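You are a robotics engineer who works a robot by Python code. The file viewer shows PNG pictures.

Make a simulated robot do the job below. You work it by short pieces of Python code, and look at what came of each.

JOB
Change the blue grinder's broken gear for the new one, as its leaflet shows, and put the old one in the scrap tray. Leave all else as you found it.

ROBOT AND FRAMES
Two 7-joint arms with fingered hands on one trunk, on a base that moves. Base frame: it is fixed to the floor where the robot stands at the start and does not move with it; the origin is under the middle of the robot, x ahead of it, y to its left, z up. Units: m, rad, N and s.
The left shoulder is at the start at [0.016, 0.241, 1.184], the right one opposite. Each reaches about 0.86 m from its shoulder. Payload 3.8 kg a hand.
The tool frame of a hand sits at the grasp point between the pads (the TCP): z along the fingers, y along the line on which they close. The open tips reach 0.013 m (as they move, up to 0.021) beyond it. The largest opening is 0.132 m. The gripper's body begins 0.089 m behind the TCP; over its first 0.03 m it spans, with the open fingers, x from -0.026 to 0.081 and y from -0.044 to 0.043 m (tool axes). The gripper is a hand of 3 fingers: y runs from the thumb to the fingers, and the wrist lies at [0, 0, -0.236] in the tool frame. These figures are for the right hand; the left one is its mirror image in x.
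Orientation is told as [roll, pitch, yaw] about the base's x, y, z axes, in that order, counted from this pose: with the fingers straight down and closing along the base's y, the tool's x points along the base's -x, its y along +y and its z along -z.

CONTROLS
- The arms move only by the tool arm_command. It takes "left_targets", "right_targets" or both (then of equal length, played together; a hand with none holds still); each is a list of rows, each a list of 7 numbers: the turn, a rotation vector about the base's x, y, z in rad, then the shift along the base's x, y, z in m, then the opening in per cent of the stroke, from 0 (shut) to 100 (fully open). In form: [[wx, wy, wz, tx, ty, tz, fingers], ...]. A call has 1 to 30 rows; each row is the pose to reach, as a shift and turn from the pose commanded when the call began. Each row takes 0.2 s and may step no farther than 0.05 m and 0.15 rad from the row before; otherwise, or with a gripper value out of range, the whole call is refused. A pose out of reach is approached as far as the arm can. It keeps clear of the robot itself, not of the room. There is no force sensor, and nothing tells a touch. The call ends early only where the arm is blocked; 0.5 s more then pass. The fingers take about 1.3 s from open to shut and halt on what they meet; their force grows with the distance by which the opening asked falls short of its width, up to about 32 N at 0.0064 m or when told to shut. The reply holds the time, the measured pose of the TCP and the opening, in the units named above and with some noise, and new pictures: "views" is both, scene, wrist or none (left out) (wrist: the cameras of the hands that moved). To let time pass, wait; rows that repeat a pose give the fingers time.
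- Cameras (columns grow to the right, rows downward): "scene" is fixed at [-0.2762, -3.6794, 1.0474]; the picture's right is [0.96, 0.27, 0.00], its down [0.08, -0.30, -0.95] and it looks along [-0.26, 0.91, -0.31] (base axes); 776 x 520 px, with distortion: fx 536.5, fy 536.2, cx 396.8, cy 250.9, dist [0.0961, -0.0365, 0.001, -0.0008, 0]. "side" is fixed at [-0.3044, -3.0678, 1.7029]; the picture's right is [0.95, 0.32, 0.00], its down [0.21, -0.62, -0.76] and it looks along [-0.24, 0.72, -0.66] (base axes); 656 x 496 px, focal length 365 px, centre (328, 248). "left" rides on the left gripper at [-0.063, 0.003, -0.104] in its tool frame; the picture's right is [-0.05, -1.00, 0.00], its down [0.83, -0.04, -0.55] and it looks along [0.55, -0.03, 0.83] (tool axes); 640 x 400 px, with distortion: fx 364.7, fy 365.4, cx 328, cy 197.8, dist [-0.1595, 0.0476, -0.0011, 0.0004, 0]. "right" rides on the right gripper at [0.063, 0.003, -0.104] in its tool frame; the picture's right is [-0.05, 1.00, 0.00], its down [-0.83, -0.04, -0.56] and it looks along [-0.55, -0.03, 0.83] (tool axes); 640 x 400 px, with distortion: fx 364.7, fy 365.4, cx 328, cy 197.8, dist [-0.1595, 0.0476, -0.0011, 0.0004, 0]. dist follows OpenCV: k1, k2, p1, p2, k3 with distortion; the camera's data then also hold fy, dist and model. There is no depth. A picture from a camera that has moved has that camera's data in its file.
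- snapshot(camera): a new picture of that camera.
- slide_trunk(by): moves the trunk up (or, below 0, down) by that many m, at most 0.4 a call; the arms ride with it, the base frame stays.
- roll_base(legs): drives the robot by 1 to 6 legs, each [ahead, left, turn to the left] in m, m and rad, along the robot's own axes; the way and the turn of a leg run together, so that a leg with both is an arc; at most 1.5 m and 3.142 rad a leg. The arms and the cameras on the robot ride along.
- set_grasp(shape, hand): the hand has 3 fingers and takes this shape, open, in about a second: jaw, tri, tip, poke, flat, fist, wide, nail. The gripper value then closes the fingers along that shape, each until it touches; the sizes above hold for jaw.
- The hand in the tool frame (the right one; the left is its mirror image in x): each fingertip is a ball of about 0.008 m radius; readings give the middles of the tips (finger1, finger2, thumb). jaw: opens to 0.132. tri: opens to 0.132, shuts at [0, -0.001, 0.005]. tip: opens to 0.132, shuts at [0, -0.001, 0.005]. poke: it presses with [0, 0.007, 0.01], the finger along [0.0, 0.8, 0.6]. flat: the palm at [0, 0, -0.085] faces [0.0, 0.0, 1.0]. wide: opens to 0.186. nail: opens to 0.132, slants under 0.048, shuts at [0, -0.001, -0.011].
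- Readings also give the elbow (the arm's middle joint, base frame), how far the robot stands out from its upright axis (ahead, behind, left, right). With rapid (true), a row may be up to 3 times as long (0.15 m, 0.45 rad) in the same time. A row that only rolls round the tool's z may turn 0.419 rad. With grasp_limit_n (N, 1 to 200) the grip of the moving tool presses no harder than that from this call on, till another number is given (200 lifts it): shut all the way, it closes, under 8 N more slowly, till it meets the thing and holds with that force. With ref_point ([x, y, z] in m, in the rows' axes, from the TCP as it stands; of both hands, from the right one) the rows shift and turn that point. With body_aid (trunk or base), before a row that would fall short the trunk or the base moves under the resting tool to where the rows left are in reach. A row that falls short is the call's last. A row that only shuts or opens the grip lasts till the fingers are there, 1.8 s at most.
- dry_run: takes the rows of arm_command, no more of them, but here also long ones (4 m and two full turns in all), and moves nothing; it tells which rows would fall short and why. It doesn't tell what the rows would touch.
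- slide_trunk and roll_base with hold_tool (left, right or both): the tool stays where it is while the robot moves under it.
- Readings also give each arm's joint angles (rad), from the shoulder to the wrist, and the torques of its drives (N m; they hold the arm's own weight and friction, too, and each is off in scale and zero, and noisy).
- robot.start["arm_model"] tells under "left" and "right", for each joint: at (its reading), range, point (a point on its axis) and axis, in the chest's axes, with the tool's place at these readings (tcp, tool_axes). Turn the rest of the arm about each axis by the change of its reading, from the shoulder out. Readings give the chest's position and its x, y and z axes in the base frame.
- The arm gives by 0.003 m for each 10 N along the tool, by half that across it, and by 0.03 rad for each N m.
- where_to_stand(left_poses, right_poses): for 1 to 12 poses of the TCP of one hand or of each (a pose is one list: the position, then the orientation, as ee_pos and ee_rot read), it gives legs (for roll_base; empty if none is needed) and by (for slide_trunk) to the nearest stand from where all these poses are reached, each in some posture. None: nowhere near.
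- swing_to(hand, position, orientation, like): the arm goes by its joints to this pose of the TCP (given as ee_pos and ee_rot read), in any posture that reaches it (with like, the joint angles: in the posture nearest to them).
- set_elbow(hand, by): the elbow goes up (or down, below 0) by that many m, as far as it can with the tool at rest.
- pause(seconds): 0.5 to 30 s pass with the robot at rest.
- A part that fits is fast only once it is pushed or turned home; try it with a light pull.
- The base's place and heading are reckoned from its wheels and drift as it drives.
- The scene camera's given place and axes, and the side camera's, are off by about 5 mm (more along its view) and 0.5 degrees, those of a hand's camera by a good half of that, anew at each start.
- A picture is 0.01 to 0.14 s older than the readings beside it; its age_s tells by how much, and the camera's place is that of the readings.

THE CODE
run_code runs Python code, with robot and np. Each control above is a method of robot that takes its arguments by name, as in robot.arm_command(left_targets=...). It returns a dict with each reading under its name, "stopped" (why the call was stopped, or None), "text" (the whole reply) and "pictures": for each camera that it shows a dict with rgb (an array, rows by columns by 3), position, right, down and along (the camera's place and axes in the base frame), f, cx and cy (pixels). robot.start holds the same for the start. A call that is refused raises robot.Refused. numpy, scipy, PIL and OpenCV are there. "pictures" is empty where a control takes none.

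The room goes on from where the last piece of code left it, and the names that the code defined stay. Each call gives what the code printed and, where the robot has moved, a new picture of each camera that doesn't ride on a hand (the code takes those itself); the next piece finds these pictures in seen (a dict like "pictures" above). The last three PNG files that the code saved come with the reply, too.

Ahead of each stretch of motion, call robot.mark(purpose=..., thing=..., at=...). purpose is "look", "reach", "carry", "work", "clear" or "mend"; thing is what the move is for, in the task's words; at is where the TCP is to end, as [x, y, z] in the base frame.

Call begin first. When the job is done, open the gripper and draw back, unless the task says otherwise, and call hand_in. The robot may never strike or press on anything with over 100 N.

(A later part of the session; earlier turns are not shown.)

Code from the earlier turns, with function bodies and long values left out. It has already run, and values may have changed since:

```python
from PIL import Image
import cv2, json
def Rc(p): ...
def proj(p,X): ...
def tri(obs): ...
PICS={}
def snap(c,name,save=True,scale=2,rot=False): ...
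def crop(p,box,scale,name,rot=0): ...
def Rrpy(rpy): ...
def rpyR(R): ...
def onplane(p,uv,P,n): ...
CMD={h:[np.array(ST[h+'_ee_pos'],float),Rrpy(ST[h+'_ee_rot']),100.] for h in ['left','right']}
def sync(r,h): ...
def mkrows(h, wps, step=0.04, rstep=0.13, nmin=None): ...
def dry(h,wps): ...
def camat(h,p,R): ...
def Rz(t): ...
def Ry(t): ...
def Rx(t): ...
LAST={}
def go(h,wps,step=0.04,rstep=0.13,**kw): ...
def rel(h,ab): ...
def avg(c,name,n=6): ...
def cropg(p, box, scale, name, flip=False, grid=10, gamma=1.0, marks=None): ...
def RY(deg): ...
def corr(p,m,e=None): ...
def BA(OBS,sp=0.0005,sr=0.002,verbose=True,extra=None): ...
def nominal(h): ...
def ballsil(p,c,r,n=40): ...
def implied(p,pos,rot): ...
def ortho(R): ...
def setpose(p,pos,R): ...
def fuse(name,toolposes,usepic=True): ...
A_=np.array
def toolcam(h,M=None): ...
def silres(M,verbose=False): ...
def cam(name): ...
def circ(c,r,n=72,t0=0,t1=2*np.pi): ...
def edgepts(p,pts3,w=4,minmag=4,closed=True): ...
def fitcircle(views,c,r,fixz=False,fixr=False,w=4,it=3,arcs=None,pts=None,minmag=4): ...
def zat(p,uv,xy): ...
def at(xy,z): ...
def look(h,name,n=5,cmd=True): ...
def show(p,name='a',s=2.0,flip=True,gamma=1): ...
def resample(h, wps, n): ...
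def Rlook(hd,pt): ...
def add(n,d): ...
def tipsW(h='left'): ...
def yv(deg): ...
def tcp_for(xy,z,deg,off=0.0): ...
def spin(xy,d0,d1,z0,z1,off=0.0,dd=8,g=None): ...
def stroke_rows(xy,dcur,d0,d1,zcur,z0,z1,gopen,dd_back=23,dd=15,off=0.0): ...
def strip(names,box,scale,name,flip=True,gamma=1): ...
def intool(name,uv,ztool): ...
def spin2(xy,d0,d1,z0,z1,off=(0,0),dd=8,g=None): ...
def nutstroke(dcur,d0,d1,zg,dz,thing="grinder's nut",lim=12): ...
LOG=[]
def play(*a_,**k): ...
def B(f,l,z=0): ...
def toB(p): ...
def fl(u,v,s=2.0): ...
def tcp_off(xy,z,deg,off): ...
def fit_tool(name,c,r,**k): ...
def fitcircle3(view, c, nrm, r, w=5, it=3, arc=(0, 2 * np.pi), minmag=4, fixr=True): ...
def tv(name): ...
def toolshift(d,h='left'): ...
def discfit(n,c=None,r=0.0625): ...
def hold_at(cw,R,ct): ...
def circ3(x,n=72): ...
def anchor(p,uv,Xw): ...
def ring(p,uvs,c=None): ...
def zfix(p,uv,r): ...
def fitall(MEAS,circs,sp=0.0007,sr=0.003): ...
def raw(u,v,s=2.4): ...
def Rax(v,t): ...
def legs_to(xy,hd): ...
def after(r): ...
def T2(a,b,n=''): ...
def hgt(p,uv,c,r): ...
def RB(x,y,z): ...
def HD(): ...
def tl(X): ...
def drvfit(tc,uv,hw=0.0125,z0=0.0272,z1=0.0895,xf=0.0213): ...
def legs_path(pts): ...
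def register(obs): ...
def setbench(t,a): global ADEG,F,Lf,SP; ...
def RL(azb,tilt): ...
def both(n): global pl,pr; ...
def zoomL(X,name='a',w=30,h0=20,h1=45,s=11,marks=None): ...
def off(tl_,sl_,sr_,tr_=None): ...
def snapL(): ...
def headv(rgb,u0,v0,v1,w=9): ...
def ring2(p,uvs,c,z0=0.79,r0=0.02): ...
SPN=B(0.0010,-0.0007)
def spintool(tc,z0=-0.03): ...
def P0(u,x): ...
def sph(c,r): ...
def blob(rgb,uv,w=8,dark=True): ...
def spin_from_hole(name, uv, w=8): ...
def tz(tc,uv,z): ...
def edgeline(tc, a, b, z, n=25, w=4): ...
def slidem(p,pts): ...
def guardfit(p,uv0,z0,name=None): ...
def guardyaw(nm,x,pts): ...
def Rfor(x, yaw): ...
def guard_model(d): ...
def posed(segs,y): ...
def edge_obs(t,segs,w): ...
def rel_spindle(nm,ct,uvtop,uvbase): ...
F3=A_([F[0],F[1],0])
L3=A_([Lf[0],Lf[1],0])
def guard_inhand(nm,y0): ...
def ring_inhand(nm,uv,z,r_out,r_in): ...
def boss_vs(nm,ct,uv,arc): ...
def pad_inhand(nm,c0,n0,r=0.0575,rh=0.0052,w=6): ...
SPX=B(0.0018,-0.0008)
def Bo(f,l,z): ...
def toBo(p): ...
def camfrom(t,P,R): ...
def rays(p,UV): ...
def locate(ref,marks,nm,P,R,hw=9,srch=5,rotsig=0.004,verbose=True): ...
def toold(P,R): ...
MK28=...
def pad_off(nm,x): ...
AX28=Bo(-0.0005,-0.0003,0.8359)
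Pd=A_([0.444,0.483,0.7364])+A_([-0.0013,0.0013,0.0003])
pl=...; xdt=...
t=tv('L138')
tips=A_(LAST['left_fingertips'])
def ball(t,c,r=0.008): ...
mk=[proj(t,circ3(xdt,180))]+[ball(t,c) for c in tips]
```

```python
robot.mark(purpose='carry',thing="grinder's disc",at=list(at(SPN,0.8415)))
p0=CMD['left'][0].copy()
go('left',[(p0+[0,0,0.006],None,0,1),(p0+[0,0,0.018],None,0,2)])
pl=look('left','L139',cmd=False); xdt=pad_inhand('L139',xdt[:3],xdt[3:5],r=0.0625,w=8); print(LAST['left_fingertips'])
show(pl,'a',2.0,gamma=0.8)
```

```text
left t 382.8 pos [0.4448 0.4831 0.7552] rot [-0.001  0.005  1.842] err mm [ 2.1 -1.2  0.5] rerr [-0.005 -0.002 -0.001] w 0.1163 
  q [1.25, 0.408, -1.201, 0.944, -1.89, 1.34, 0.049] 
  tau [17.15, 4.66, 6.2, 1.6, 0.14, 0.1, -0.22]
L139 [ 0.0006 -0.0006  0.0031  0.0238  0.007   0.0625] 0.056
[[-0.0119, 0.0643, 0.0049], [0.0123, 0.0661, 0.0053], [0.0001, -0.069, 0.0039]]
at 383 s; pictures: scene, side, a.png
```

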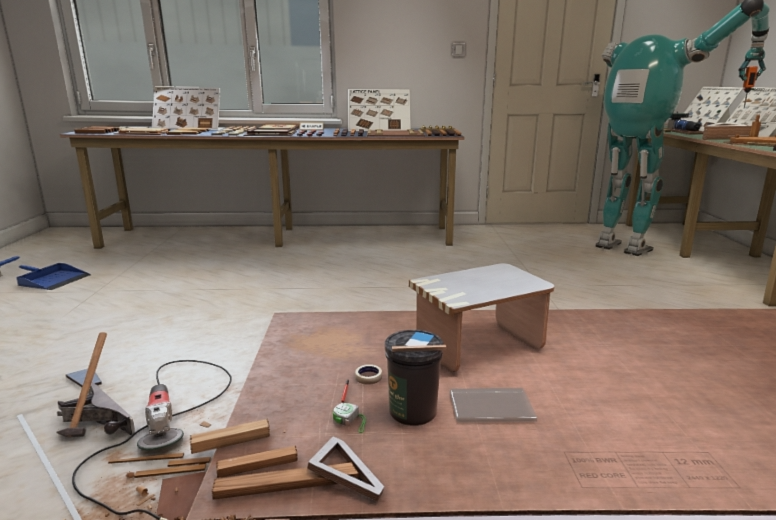

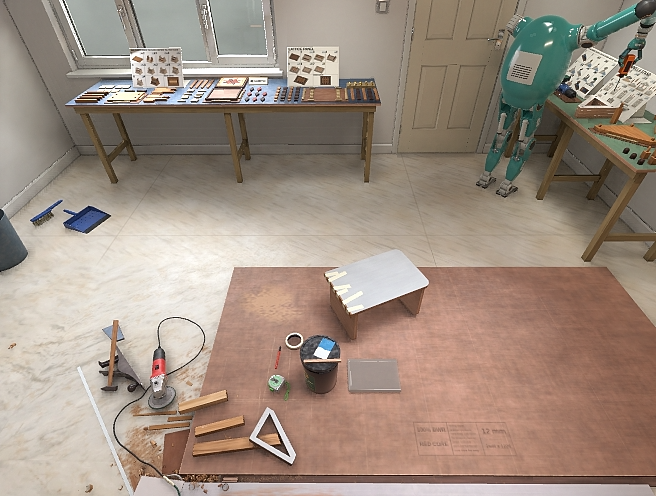

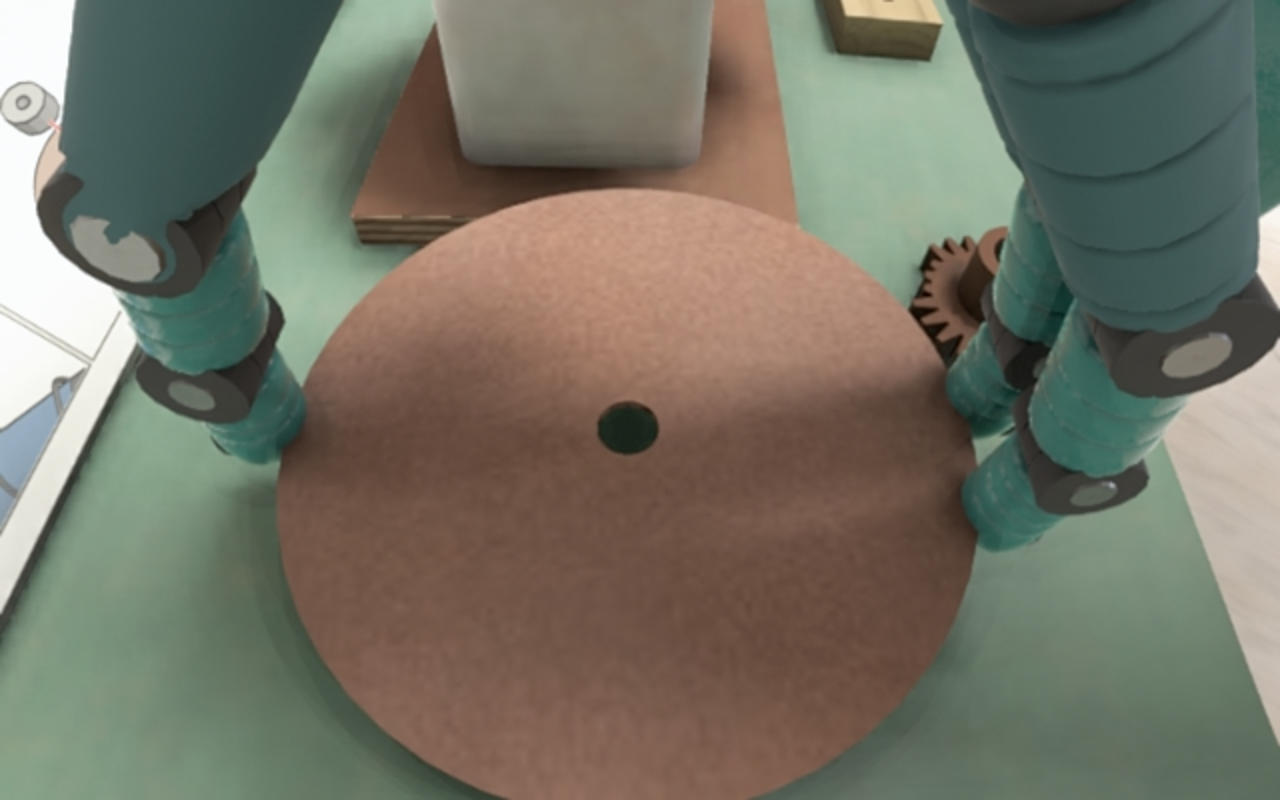

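```python
RD2=RY(105.6)@Ry(-0.025); p0=CMD['left'][0].copy()
Ph=hold_at(at(SPX,0.8475),RD2,xdt[:3])+A_([-0.0003,0.0,-0.0005])
go('left',[(at(p0+0.003*L3,0.80),RD2,0,2),(at(p0+0.002*L3,0.84),RD2,0,2),(at(p0-0.02*L3,0.862),RD2,0,2),(at(Ph+0.02*L3,0.862),RD2,0,4),(at(Ph,0.857),RD2,0,2),(Ph,RD2,0,2)])
pl=look('left','L140'); xdt=pad_inhand('L140',xdt[:3],xdt[3:5],r=0.0625,w=8); print(LAST['left_fingertips'])
show(pl,'a',2.0,gamma=0.8)
cropg(cam('L140'),(290,155,365,215),12,'b',flip=True,gamma=0.6)
```

```text
left t 385.9 pos [0.4977 0.3598 0.8517] rot [ 0.001 -0.02   1.842] err mm [ 1.3 -2.3  1.6] rerr [-0.005 -0.    -0.001] w 0.1163 
  q [1.368, 0.351, -1.176, 1.311, -1.894, 1.562, 0.471] 
  tau [15.65, 4.17, 7.7, 1.81, -0.03, -0.01, -0.23]
L140 [ 0.0005 -0.0007  0.0033  0.026   0.0095  0.0625] 0.051
[[-0.0119, 0.0643, 0.0049], [0.0123, 0.0661, 0.0053], [0.0001, -0.069, 0.0039]]
at 386 s; pictures: scene, side, a.png, b.png
```

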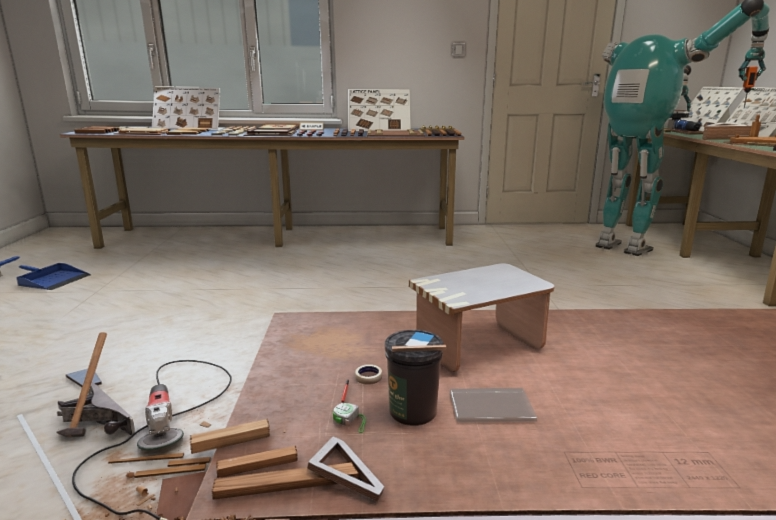

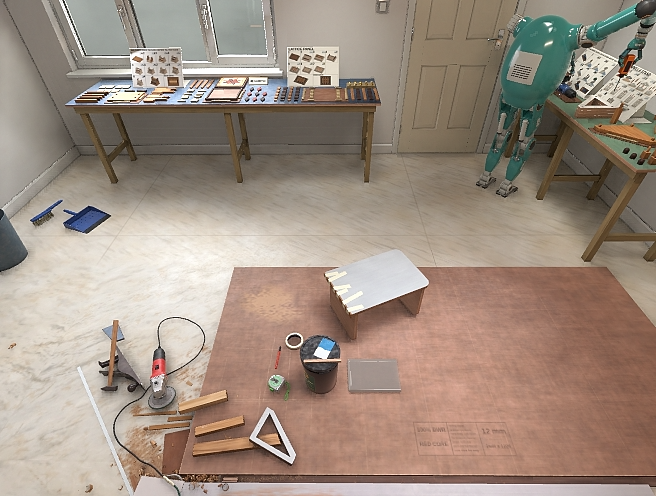

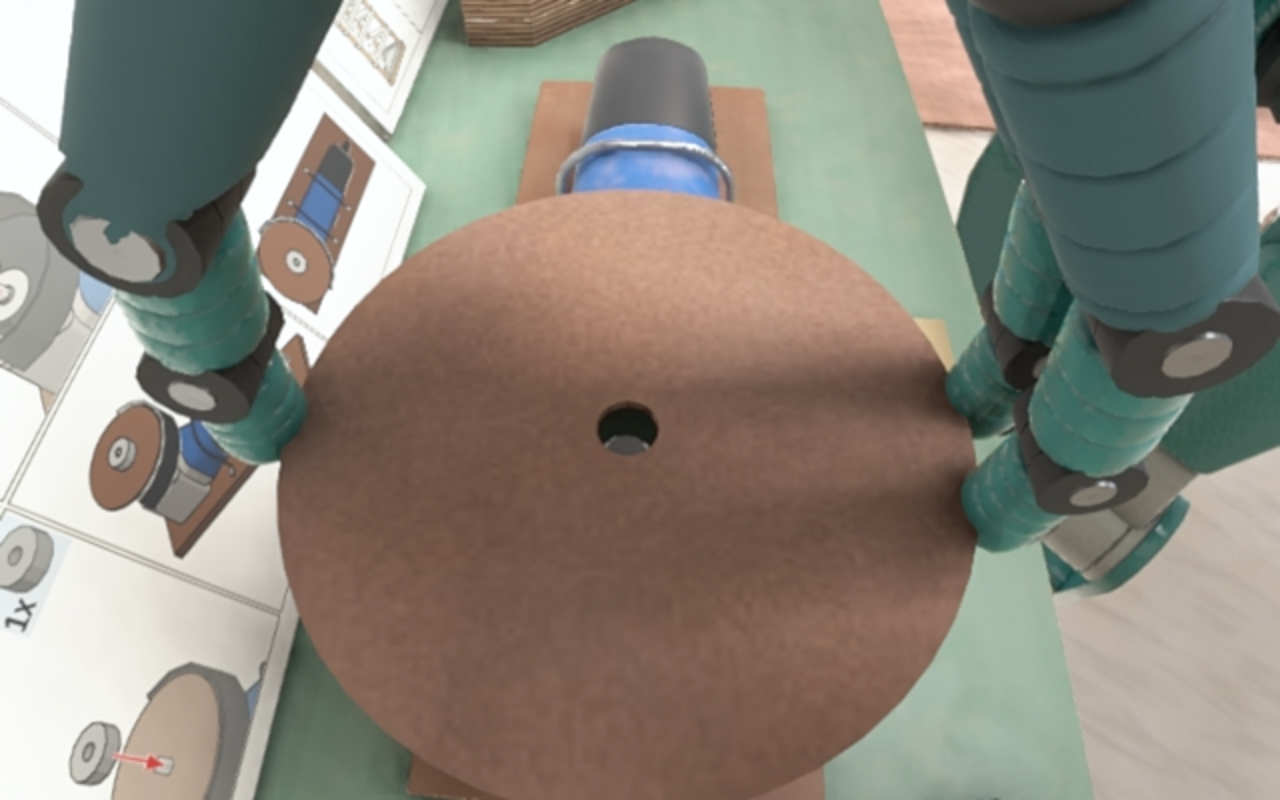

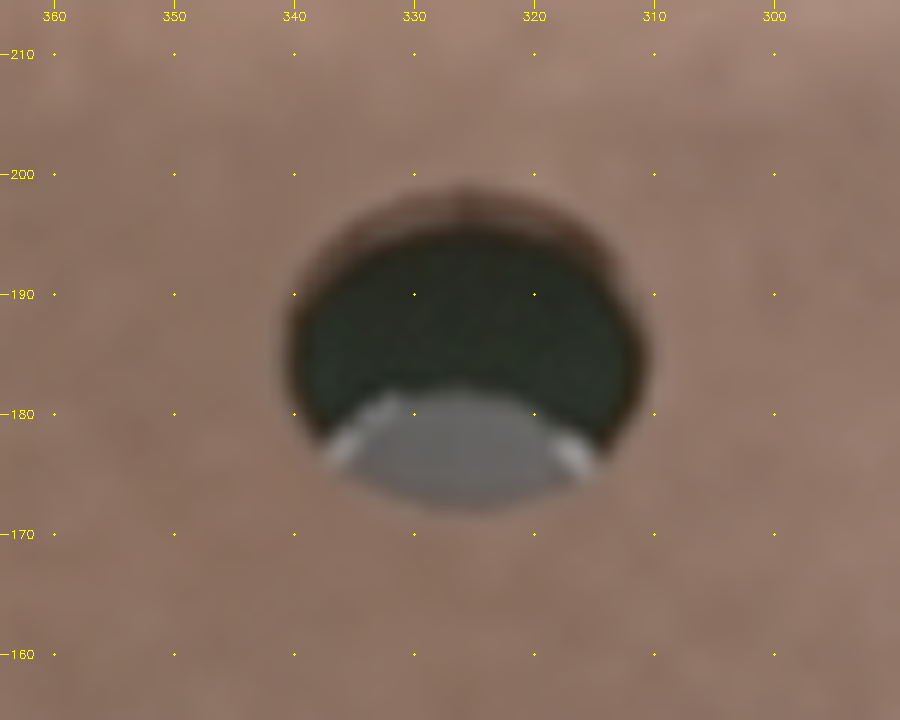

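```python
def disc_off(nm,x,f='a',box=(298,158,353,208)):
    P,R=locate('L28',MK28,nm,*toold(*PICS[nm]['tool'])); q=camfrom(tv(nm),P,R); top=P+R@x[:3]
    ch,rh,e,_=fitcircle([q],top,0.0053,fixz=True,w=1.5,arcs=[(np.radians(60),np.radians(160))],fixr=True)
    print('top',np.round(toBo(top),4),'hole',np.round(toBo(ch),4),'axis-top mm',np.round((toBo(AX28)-toBo(top))[:2]*1000,2),'tcp',np.round(toBo(P),4))
    cropg(q,box,16,f,flip=True,gamma=0.6,marks=[proj(q,circ(top,0.0053,36)),proj(q,circ(top-[0,0,0.002],0.0053,36)),proj(q,circ(at(AX28,0.8397),0.0041,36)),proj(q,circ(at(AX28,0.8377),0.005,36))])
disc_off('L140',xdt)
```

```text
9 res [[0.1, -0.2], [0.0, 0.0], [0.0, -0.0], [-0.2, -0.0], [-0.2, 0.1], [-0.6, 2.2], [0.4, -0.2], [-0.3, -0.0], [3.0, 0.1]] rot [-0.001  -0.0028  0.0067]
top [-0.0006 -0.0022  0.8469] hole [-0.0008 -0.0021  0.8469] axis-top mm [0.13 1.92] tcp [-0.0013 -0.0018  0.8502]
at 386 s; pictures: a.png
```

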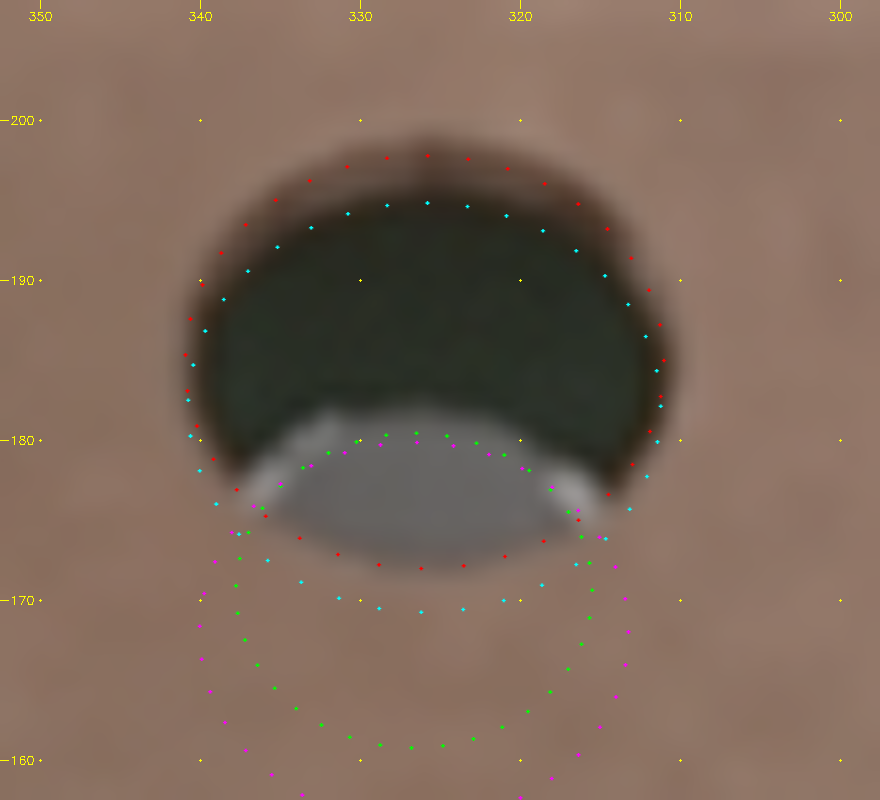

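```python
p1=CMD['left'][0]+0.0006*L3+0.0003*F3+[0,0,-0.004]
go('left',[(p1,None,0,2),(None,None,0,1)])
pl=look('left','L141'); xdt=pad_inhand('L141',xdt[:3],xdt[3:5],r=0.0625,w=8); disc_off('L141',xdt)
```

```text
left t 386.6 pos [0.4973 0.3625 0.8461] rot [ 0.001 -0.02   1.842] err mm [ 0.8 -0.2 -0. ] rerr [-0.005 -0.    -0.001] w 0.1163 
  q [1.363, 0.349, -1.18, 1.302, -1.897, 1.555, 0.466] 
  tau [15.69, 3.88, 7.56, 2.17, -0.06, -0.05, -0.18]
L141 [ 0.0005 -0.0007  0.0033  0.0273  0.0093  0.0625] 0.065
9 res [[0.1, -0.1], [-0.0, -0.1], [0.0, -0.1], [-0.0, 0.0], [-0.1, 0.1], [-0.1, 0.4], [0.1, -0.1], [-0.2, 0.0], [0.4, 0.0]] rot [-0.0014 -0.003   0.0066]
top [-0.0004 -0.0009  0.8428] hole [-0.0007 -0.0008  0.8428] axis-top mm [-0.05  0.64] tcp [-0.0011 -0.0005  0.8461]
at 387 s; pictures: scene, side, a.png
```

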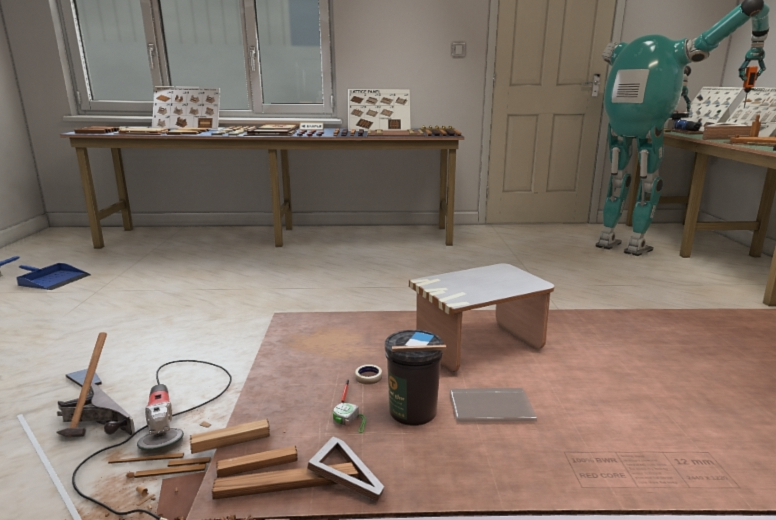

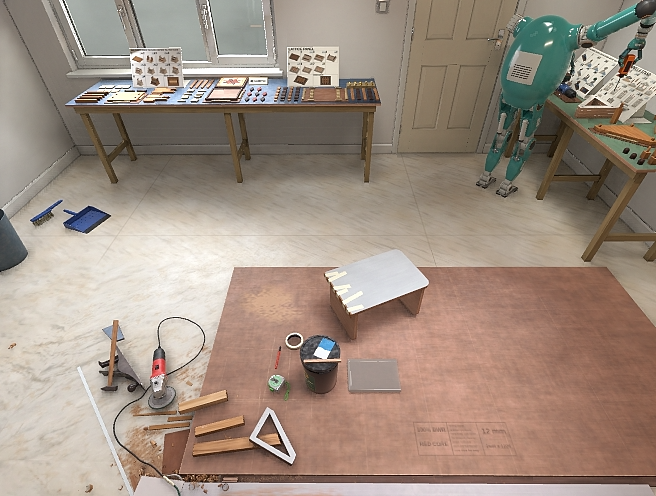

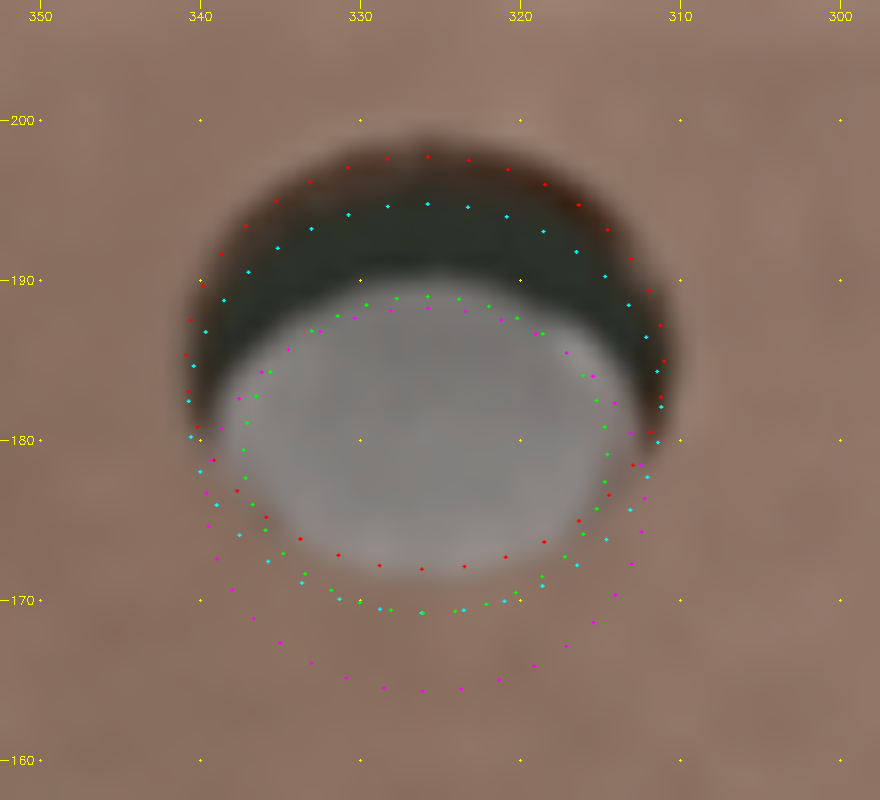

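```python
p1=at(CMD['left'][0],0.8403)
go('left',[(p1,None,0,3)])
pl=look('left','L142'); xdt=pad_inhand('L142',xdt[:3],xdt[3:5],r=0.0625,w=8); disc_off('L142',xdt); show(pl,'b',2.0,gamma=0.8)
```

```text
left t 387.5 pos [0.497  0.3635 0.8422] rot [-0.001 -0.02   1.842] err mm [0.5 0.8 1.9] rerr [-0.005 -0.002 -0.001] w 0.1163 
  q [1.358, 0.344, -1.185, 1.292, -1.902, 1.545, 0.459] 
  tau [15.57, 3.97, 7.65, 1.88, 0.01, 0.03, -0.18]
L142 [ 0.0006 -0.0006  0.0032  0.0235  0.0087  0.0625] 0.063
9 res [[-0.0, -0.1], [0.1, -0.0], [-0.1, -0.0], [0.1, -0.1], [-0.2, 0.0], [0.1, 0.0], [-0.0, -0.0], [-0.1, 0.2], [0.3, 0.1]] rot [-0.0023 -0.0009  0.0069]
top [ 0.0003 -0.0005  0.8375] hole [-0.0004 -0.0006  0.8375] axis-top mm [-0.83  0.21] tcp [-0.0003 -0.      0.8407]
at 388 s; pictures: scene, side, a.png, b.png
```

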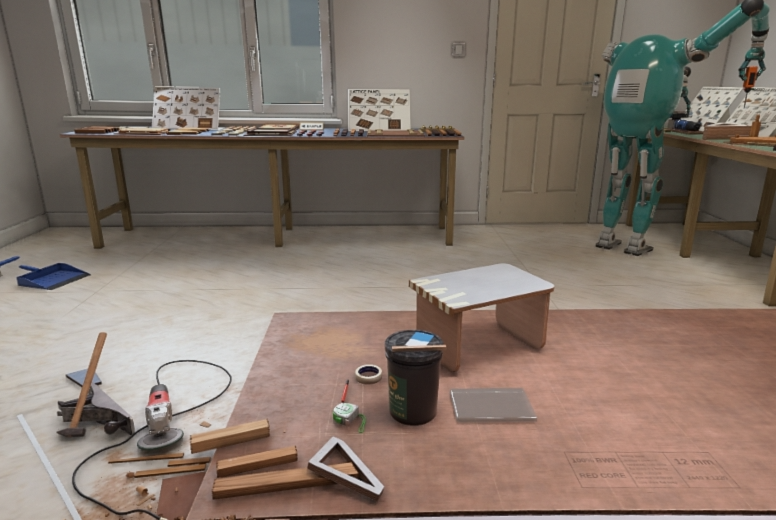

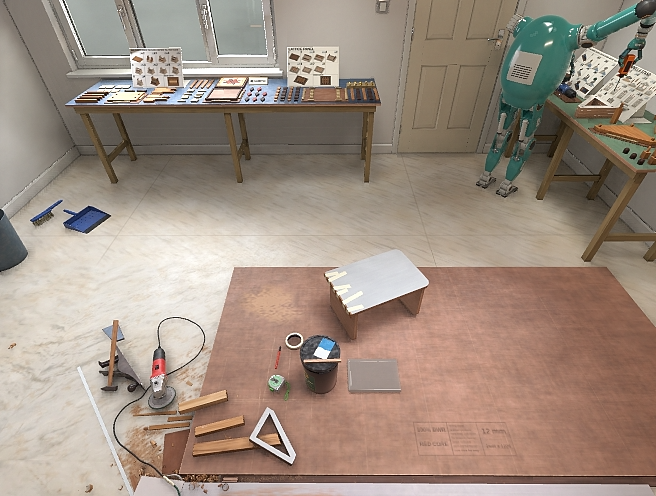

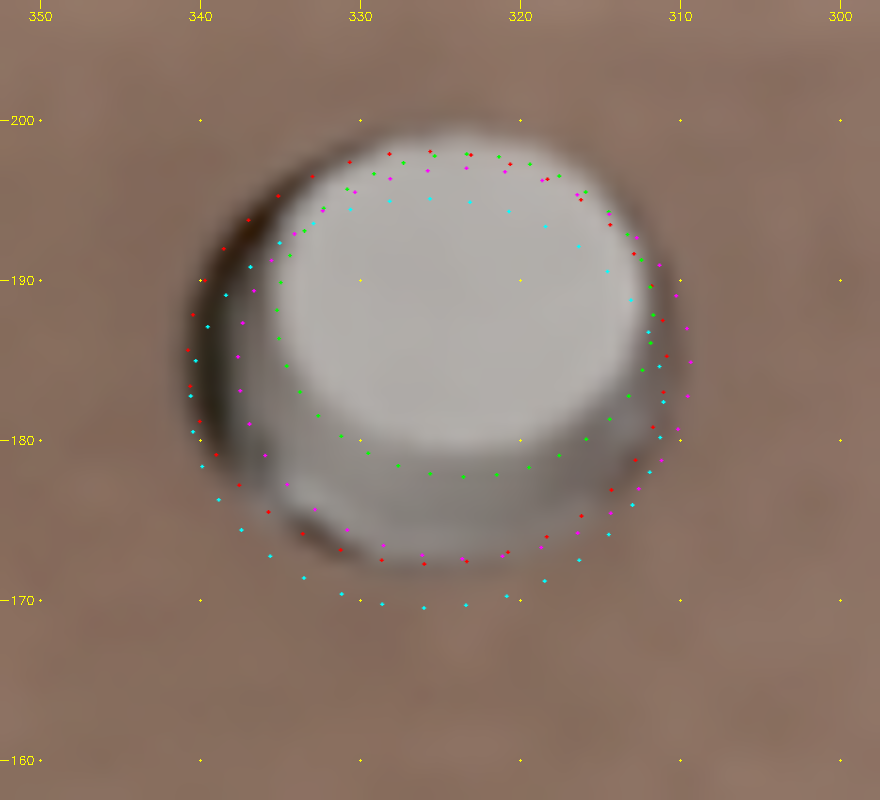

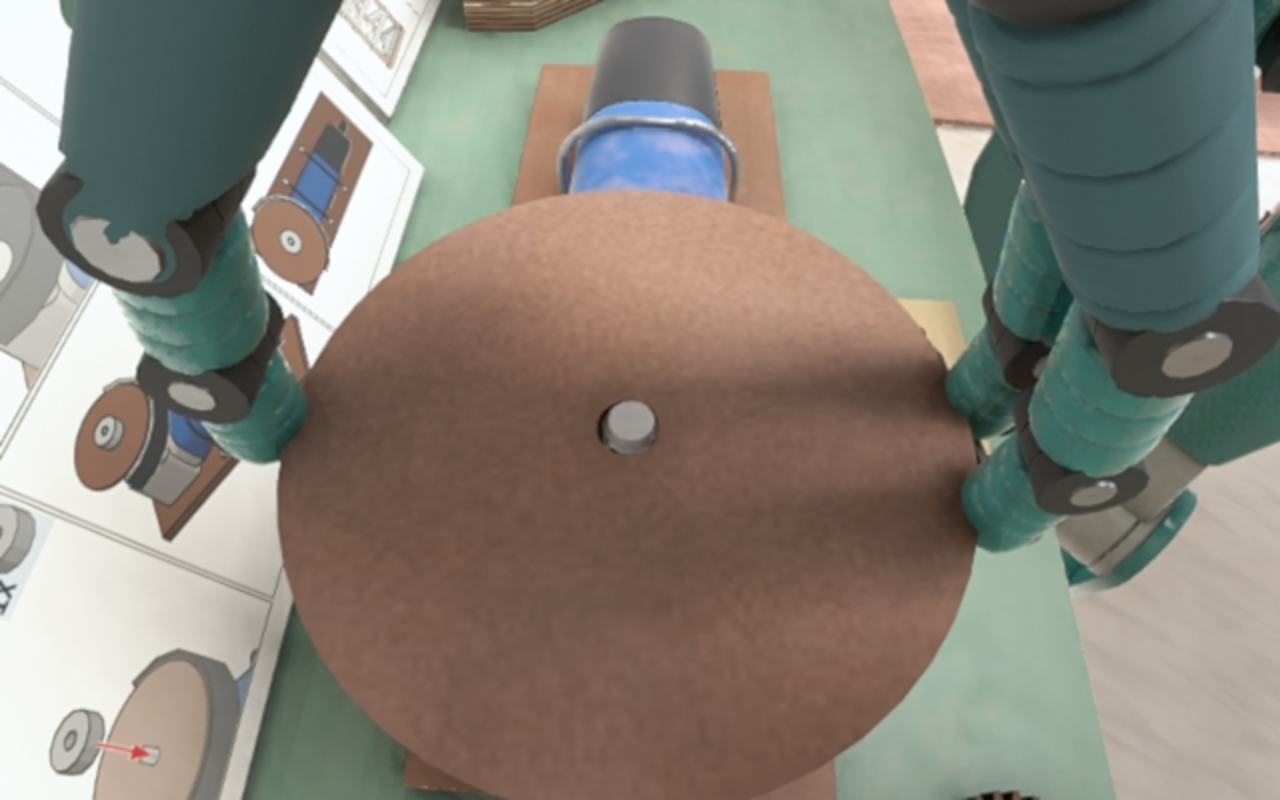

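```python
robot.mark(purpose='clear',thing="grinder's disc",at=list(at(CMD['left'][0],0.86)))
go('left',[(None,None,100,1),(None,None,100,1)])
pl=look('left','L143'); show(pl,'a',2.0,gamma=0.8)
x2=pad_inhand('L143',xdt[:3]+[0,0,0.009],xdt[3:5],r=0.0625,w=8)
P,R=locate('L28',MK28,'L143',*toold(*PICS['L143']['tool'])); print('disc top',toBo(P+R@x2[:3]),'normal',R@A_([x2[3],x2[4],1]))
```

```text
left t 388.7 pos [0.497  0.3635 0.8424] rot [-0.001 -0.02   1.842] err mm [0.5 0.8 2.1] rerr [-0.005 -0.002 -0.001] w 0.1321 
  q [1.358, 0.346, -1.185, 1.292, -1.902, 1.545, 0.461] 
  tau [15.5, 4.74, 7.41, 2.15, 0.0, -0.02, -0.19]
L143 [0.0007 0.     0.0124 0.0206 0.0032 0.0625] 0.033
9 res [[-0.1, 0.0], [-0.0, -0.1], [-0.1, 0.0], [0.0, -0.0], [-0.2, 0.1], [0.1, -0.2], [0.2, -0.1], [-0.2, 0.2], [0.4, 0.2]] rot [-0.0014 -0.001   0.0071]
disc top [-0.0004 -0.0005  0.8286] normal [-0.0011 -0.0013 -1.0002]
at 389 s; pictures: scene, side, a.png
```

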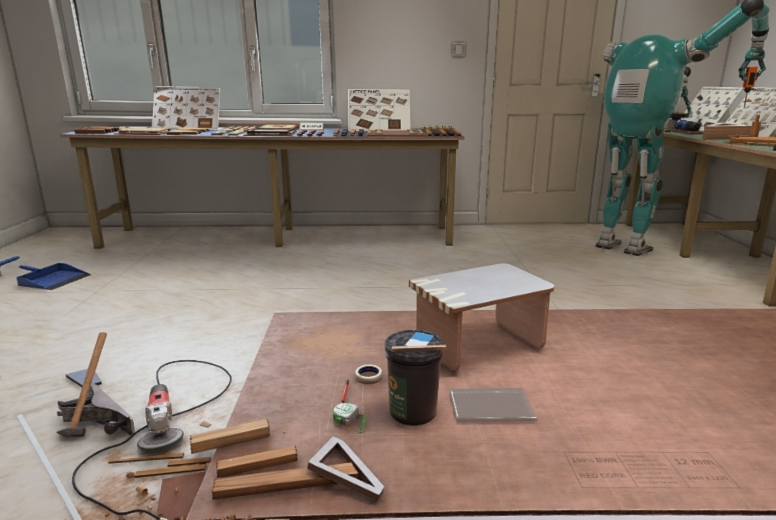

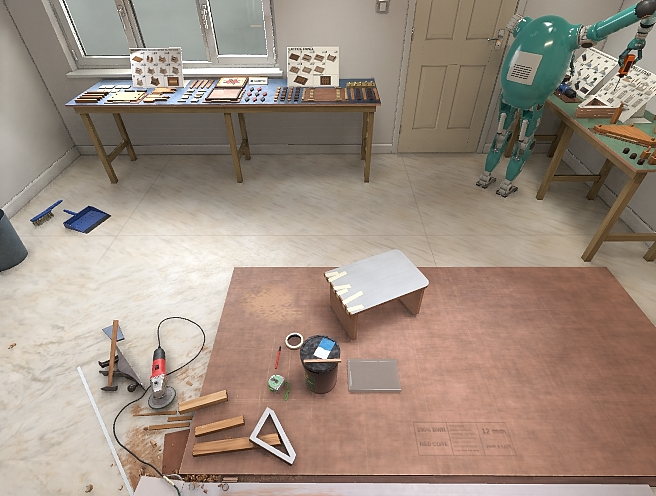

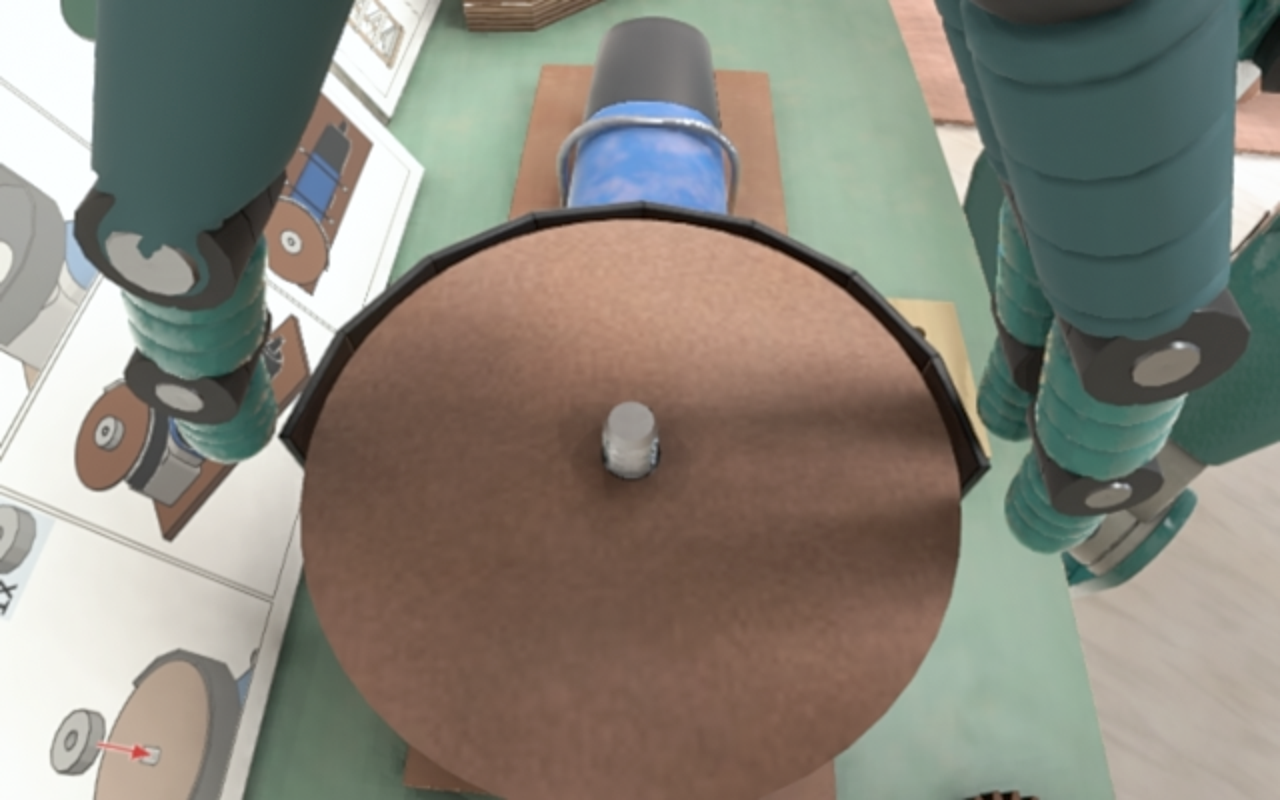

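```python
for k in range(6,21):
    nm='L%d'%k
    if nm in PICS:
        P,R=PICS[nm]['tool']; print(nm,np.round(toBo(P),4),round(np.degrees(np.arctan2(-R[0,1],R[1,1])),1),PICS[nm].get('tips'))
print(len(LOG))
for l in LOG[:40]:
    if 'left_ee_pos' in l and abs(toBo(A_(l['left_ee_pos']))[1])<0.16: print(round(l.get('time',l.get('t',0)),1),np.round(toBo(A_(l['left_ee_pos'])),4),l['left_ee_rot'],l['left_width'],round(l['cmdL'][0][2],4),l['cmdL'][2],l.get('left_torques',l.get('left_joint torques',[0]))[-1])
print(LOG[-1].keys())
ks=[k for k in range(8,20) if 'L%d'%k in PICS]
ims=[PICS['L%d'%k]['rgb'][::-1,::-1][100:330,170:500].copy() for k in ks]
for im,k in zip(ims,ks): cv2.putText(im,str(k),(5,20),0,0.7,(255,255,0),2)
while len(ims)%4: ims.append(np.zeros_like(ims[0]))
M=np.vstack([np.hstack(ims[i:i+4]) for i in range(0,len(ims),4)]); Image.fromarray(cv2.resize((255*(M/255.)**0.8).astype(np.uint8),None,fx=1.2,fy=1.2)).save('a.png')
```

```text
L6 [-0.0013 -0.0019  0.8428] 32.5 [[-0.0128, 0.0207, 0.0041], [0.0119, 0.0172, 0.0054], [-0.0001, -0.0171, 0.003]]
L7 [0.0008 0.0008 0.8439] -147.6 [[-0.0128, 0.0207, 0.0041], [0.0119, 0.0172, 0.0054], [0.0006, -0.0179, 0.0041]]
L8 [-0.001   0.0012  0.8432] -96.9 [[-0.0114, 0.0219, 0.0045], [0.012, 0.0222, 0.0048], [0.0007, -0.024, 0.0042]]
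L9 [-0.0003  0.0008  0.8449] -141.9 [[-0.0123, 0.0212, 0.005], [0.0126, 0.022, 0.0044], [-0.0001, -0.0239, 0.0038]]
L10 [-0.      0.0018  0.8455] -134.8 [[-0.0115, 0.0217, 0.0048], [0.0118, 0.0207, 0.0049], [0.0006, -0.0212, 0.0041]]
L11 [-0.0008  0.002   0.8475] -138.0 [[-0.0127, 0.0215, 0.0049], [0.0119, 0.0215, 0.0051], [-0.0003, -0.0217, 0.0041]]
L12 [-0.0008  0.002   0.8488] -137.8 [[-0.0115, 0.0213, 0.0045], [0.0117, 0.0205, 0.005], [0.0, -0.0219, 0.0037]]
L13 [-0.0142  0.14    0.7648] 107.8 [[-0.0115, 0.0213, 0.0045], [0.0117, 0.0205, 0.005], [0.0004, -0.0214, 0.0041]]
L14 [-0.0159  0.1403  0.7347] 107.8 [[-0.0115, 0.0213, 0.0045], [0.0117, 0.0205, 0.005], [-0.0001, -0.0219, 0.0044]]
L15 [-0.      0.1194  0.8263] 107.9 [[-0.0119, 0.0683, 0.0059], [0.0124, 0.0679, 0.0064], [0.0002, -0.0678, 0.0056]]
L16 [0.0013 0.0183 0.8334] 103.2 [[-0.0113, 0.0746, 0.0047], [0.012, 0.0736, 0.0046], [0.0001, -0.0752, 0.0042]]
L17 [0.0012 0.0185 0.8323] 103.1 [[-0.0119, 0.0591, 0.0049], [0.0119, 0.0678, 0.0055], [0.0001, -0.0701, 0.0039]]
L18 [0.001 0.019 0.839] 103.2 [[-0.0121, 0.0578, 0.0065], [0.0121, 0.0648, 0.0061], [0.0, -0.0653, 0.0054]]
L19 [0.0003 0.0216 0.8407] 103.1 [[-0.0122, 0.0538, 0.0058], [0.012, 0.0627, 0.0059], [0.0001, -0.0582, 0.0056]]
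L20 [0.001  0.0204 0.8321] 103.1 [[-0.012, 0.074, 0.0053], [0.0118, 0.0741, 0.005], [-0.0001, -0.076, 0.003]]
172
64.0 [-0.0008  0.0017  0.8483] [-0.003, -0.002, -2.409] 0.047 0.8473 36.0 -0.16
67.4 [-0.0021  0.0001  0.8477] [0.005, 0.0, -1.816] 0.0468 0.846 36 -0.24
68.7 [-0.0024  0.0004  0.8473] [0.005, 0.0, -1.811] 0.0286 0.846 0.0 -0.14
73.4 [-0.0009  0.0029  0.8486] [0.001, -0.002, -2.403] 0.0277 0.849 0.0 -0.22
77.3 [-0.0129  0.1402  0.7635] [0.004, 0.002, 1.882] 0.0277 0.765 0.0 -0.19
78.1 [-0.0155  0.1408  0.7341] [0.002, 0.0, 1.884] 0.0277 0.735 0.0 -0.16
79.4 [-0.0158  0.14    0.7355] [0.002, 0.0, 1.884] 0.0477 0.735 36.0 -0.19
80.5 [0.0005 0.1187 0.827 ] [0.002, -0.001, 1.886] 0.1113 0.825 100.0 -0.2
82.2 [0.0007 0.0186 0.8336] [0.003, -0.003, 1.803] 0.1318 0.832 100.0 -0.19
83.7 [0.0013 0.0187 0.8325] [0.003, -0.001, 1.801] 0.1134 0.8312 0.0 -0.19
84.7 [0.0008 0.0203 0.8389] [0.003, -0.003, 1.801] 0.1098 0.8382 0.0 -0.18
85.6 [0.0007 0.0217 0.8412] [0.007, -0.001, 1.8] 0.1059 0.8392 0.0 -0.13
86.7 [0.0016 0.021  0.8323] [0.004, 0.0, 1.801] 0.131 0.8312 100.0 -0.17
88.6 [0.     0.0157 0.8295] [0.004, 0.0, 1.801] 0.1154 0.828 0.0 -0.19
89.4 [-0.0002  0.0153  0.8369] [0.004, 0.0, 1.801] 0.1132 0.836 0.0 -0.17
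91.0 [-0.001   0.0156  0.8435] [0.004, 0.0, 1.802] 0.1128 0.841 0.0 -0.13
93.9 [-0.0178  0.1492  0.752 ] [-0.015, 0.101, 1.798] 0.1084 0.7507 0.0 -0.15
94.8 [-0.0191  0.1501  0.7381] [-0.016, 0.101, 1.798] 0.1083 0.7367 0.0 -0.24
96.0 [-0.0194  0.1501  0.7378] [-0.015, 0.101, 1.798] 0.1314 0.7367 100.0 -0.15
97.1 [-0.0046  0.1281  0.8227] [0.0, 0.0, 1.8] 0.1312 0.822 100.0 -0.24
98.5 [-0.0007  0.0144  0.8267] [-0.001, -0.154, 1.801] 0.1312 0.8277 100.0 -0.23
100.0 [-0.0009  0.0147  0.8266] [0.0, -0.153, 1.801] 0.1069 0.8277 0.0 -0.21
101.3 [-0.0008  0.0151  0.8351] [0.0, -0.152, 1.801] 0.1028 0.8357 0.0 -0.18
107.9 [-0.0048  0.0845  0.8729] [0.001, 0.0, 1.884] 0.0844 0.875 60.0 -0.16
109.5 [-0.0004  0.      0.8218] [-0.001, 0.002, 1.882] 0.0444 0.8188 33.0 -0.19
111.0 [0.0001 0.0005 0.8205] [0.0, 0.001, 1.883] 0.0228 0.8188 0.0 -0.2
111.8 [ 0.001  -0.0003  0.8201] [-0.003, 0.001, 1.882] 0.0227 0.8163 0.0 -0.23
113.1 [ 0.0021 -0.0012  0.8542] [0.001, -0.001, 1.884] 0.0161 0.8528 0.0 -0.22
115.5 [ 0.0007 -0.0005  0.8181] [0.0, 0.0, 1.882] 0.0435 0.8152 33.0 -0.2
116.6 [ 0.0026 -0.0011  0.8201] [-0.01, 0.001, 1.881] 0.0302 0.8152 0.0 -0.14
117.5 [-0.0003 -0.0007  0.8288] [-0.001, 0.0, 1.882] 0.023 0.8272 0.0 -0.15
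120.8 [-0.0009 -0.001   0.8206] [-0.002, 0.001, 1.882] 0.0355 0.8182 28.0 -0.16
122.5 [-0.0009 -0.0008  0.8205] [-0.001, 0.0, 1.884] 0.0222 0.8182 0.0 -0.2
123.6 [0.0008 0.0004 0.8297] [-0.001, 0.0, 1.884] 0.0221 0.8282 0.0 -0.19
124.9 [0.0005 0.0008 0.8616] [-0.001, 0.0, 1.884] 0.0217 0.8602 0.0 -0.13
dict_keys(['stopped', 'time', 'left_ee_pos', 'left_ee_rot', 'left_width', 'left_shape', 'left_fingertips', 'left_joint angles', 'left_joint torques', 'left_elbow', 'right_ee_pos', 'right_ee_rot', 'right_width', 'right_shape', 'right_fingertips', 'right_joint angles', 'right_joint torques', 'right_elbow', "left joints allow a turn about the tool's z of", 'trunk travel left (down, up)', 'robot x, y, heading', 'stands out', 'chest position', 'chest axes', 'cmdL', 'cmdR'])
at 389 s; pictures: a.png
```

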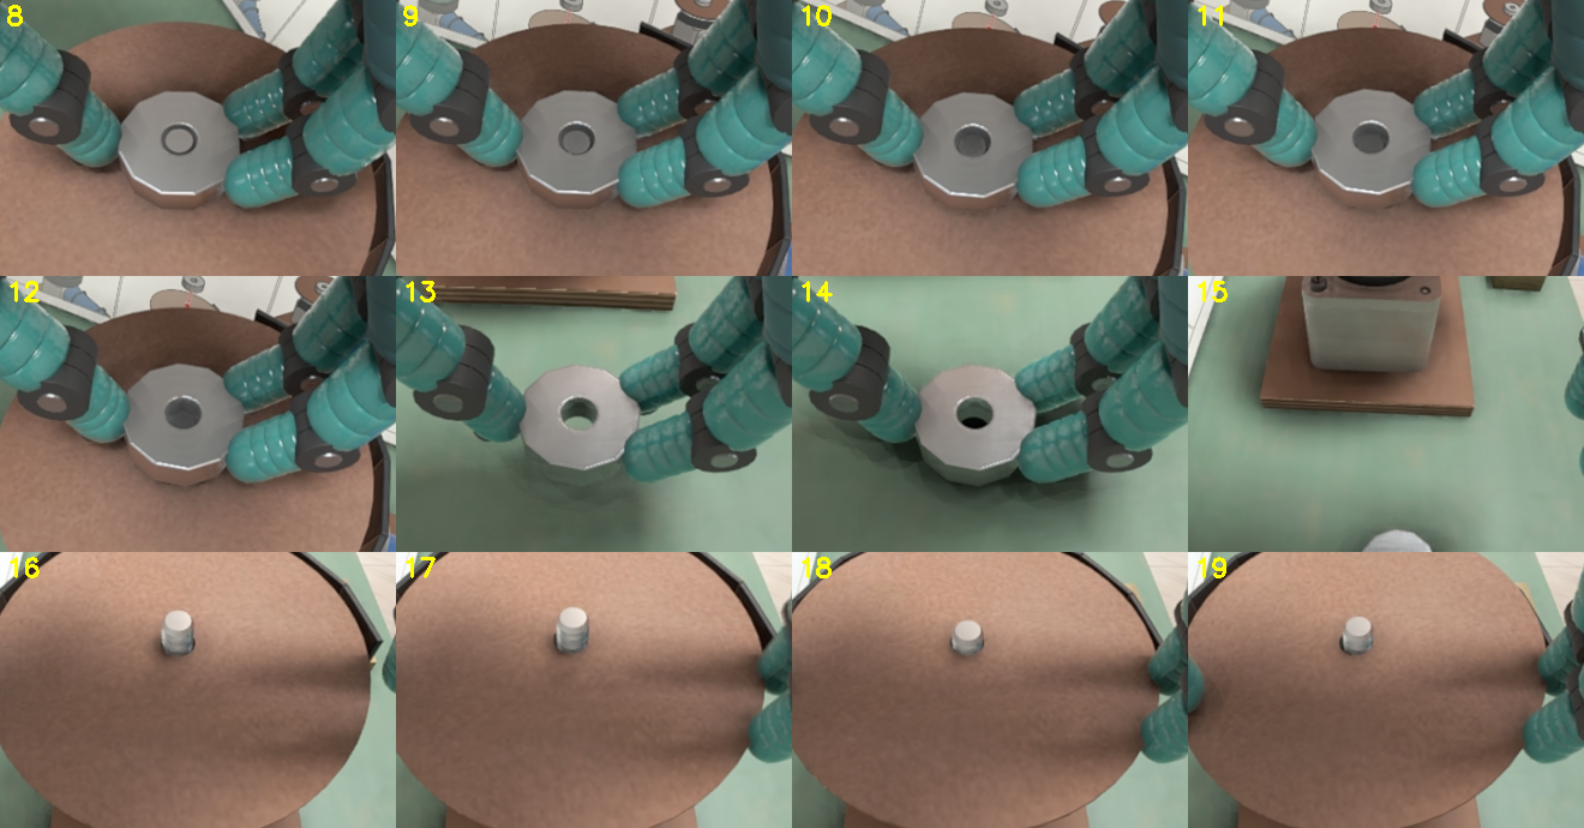

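```python
p1=CMD['left'][0].copy(); Nc=B(-0.017,0.142,0.735); RN=RY(165.6)
robot.mark(purpose='reach',thing="grinder's nut",at=list(Nc))
go('left',[(at(p1,0.864),None,100,1),(B(-0.008,0.07,0.862),RY(130),65,3),(at(Nc-0.01*L3,0.825),RY(155),45,3),(at(Nc,0.77),RN,38,3)])
pl=look('left','L144'); show(pl,'a',2.0,gamma=0.8)
print(LAST["left joints allow a turn about the tool's z of"],'elbow',toB(A_(LAST['left_elbow'])))
```

```text
left t 391.2 pos [0.4412 0.4932 0.7702] rot [-0.003 -0.002  2.894] err mm [ 0.3 -1.   0.2] rerr [0.003 0.001 0.004] w 0.0483 
  q [1.223, 0.401, -1.084, 0.939, -1.976, 1.414, 1.066] 
  tau [16.19, 5.81, 5.76, 2.98, -0.02, 0.0, -0.16]
[4.014, -2.269] elbow [-0.3079  0.116   1.0637]
at 391 s; pictures: scene, side, a.png
```

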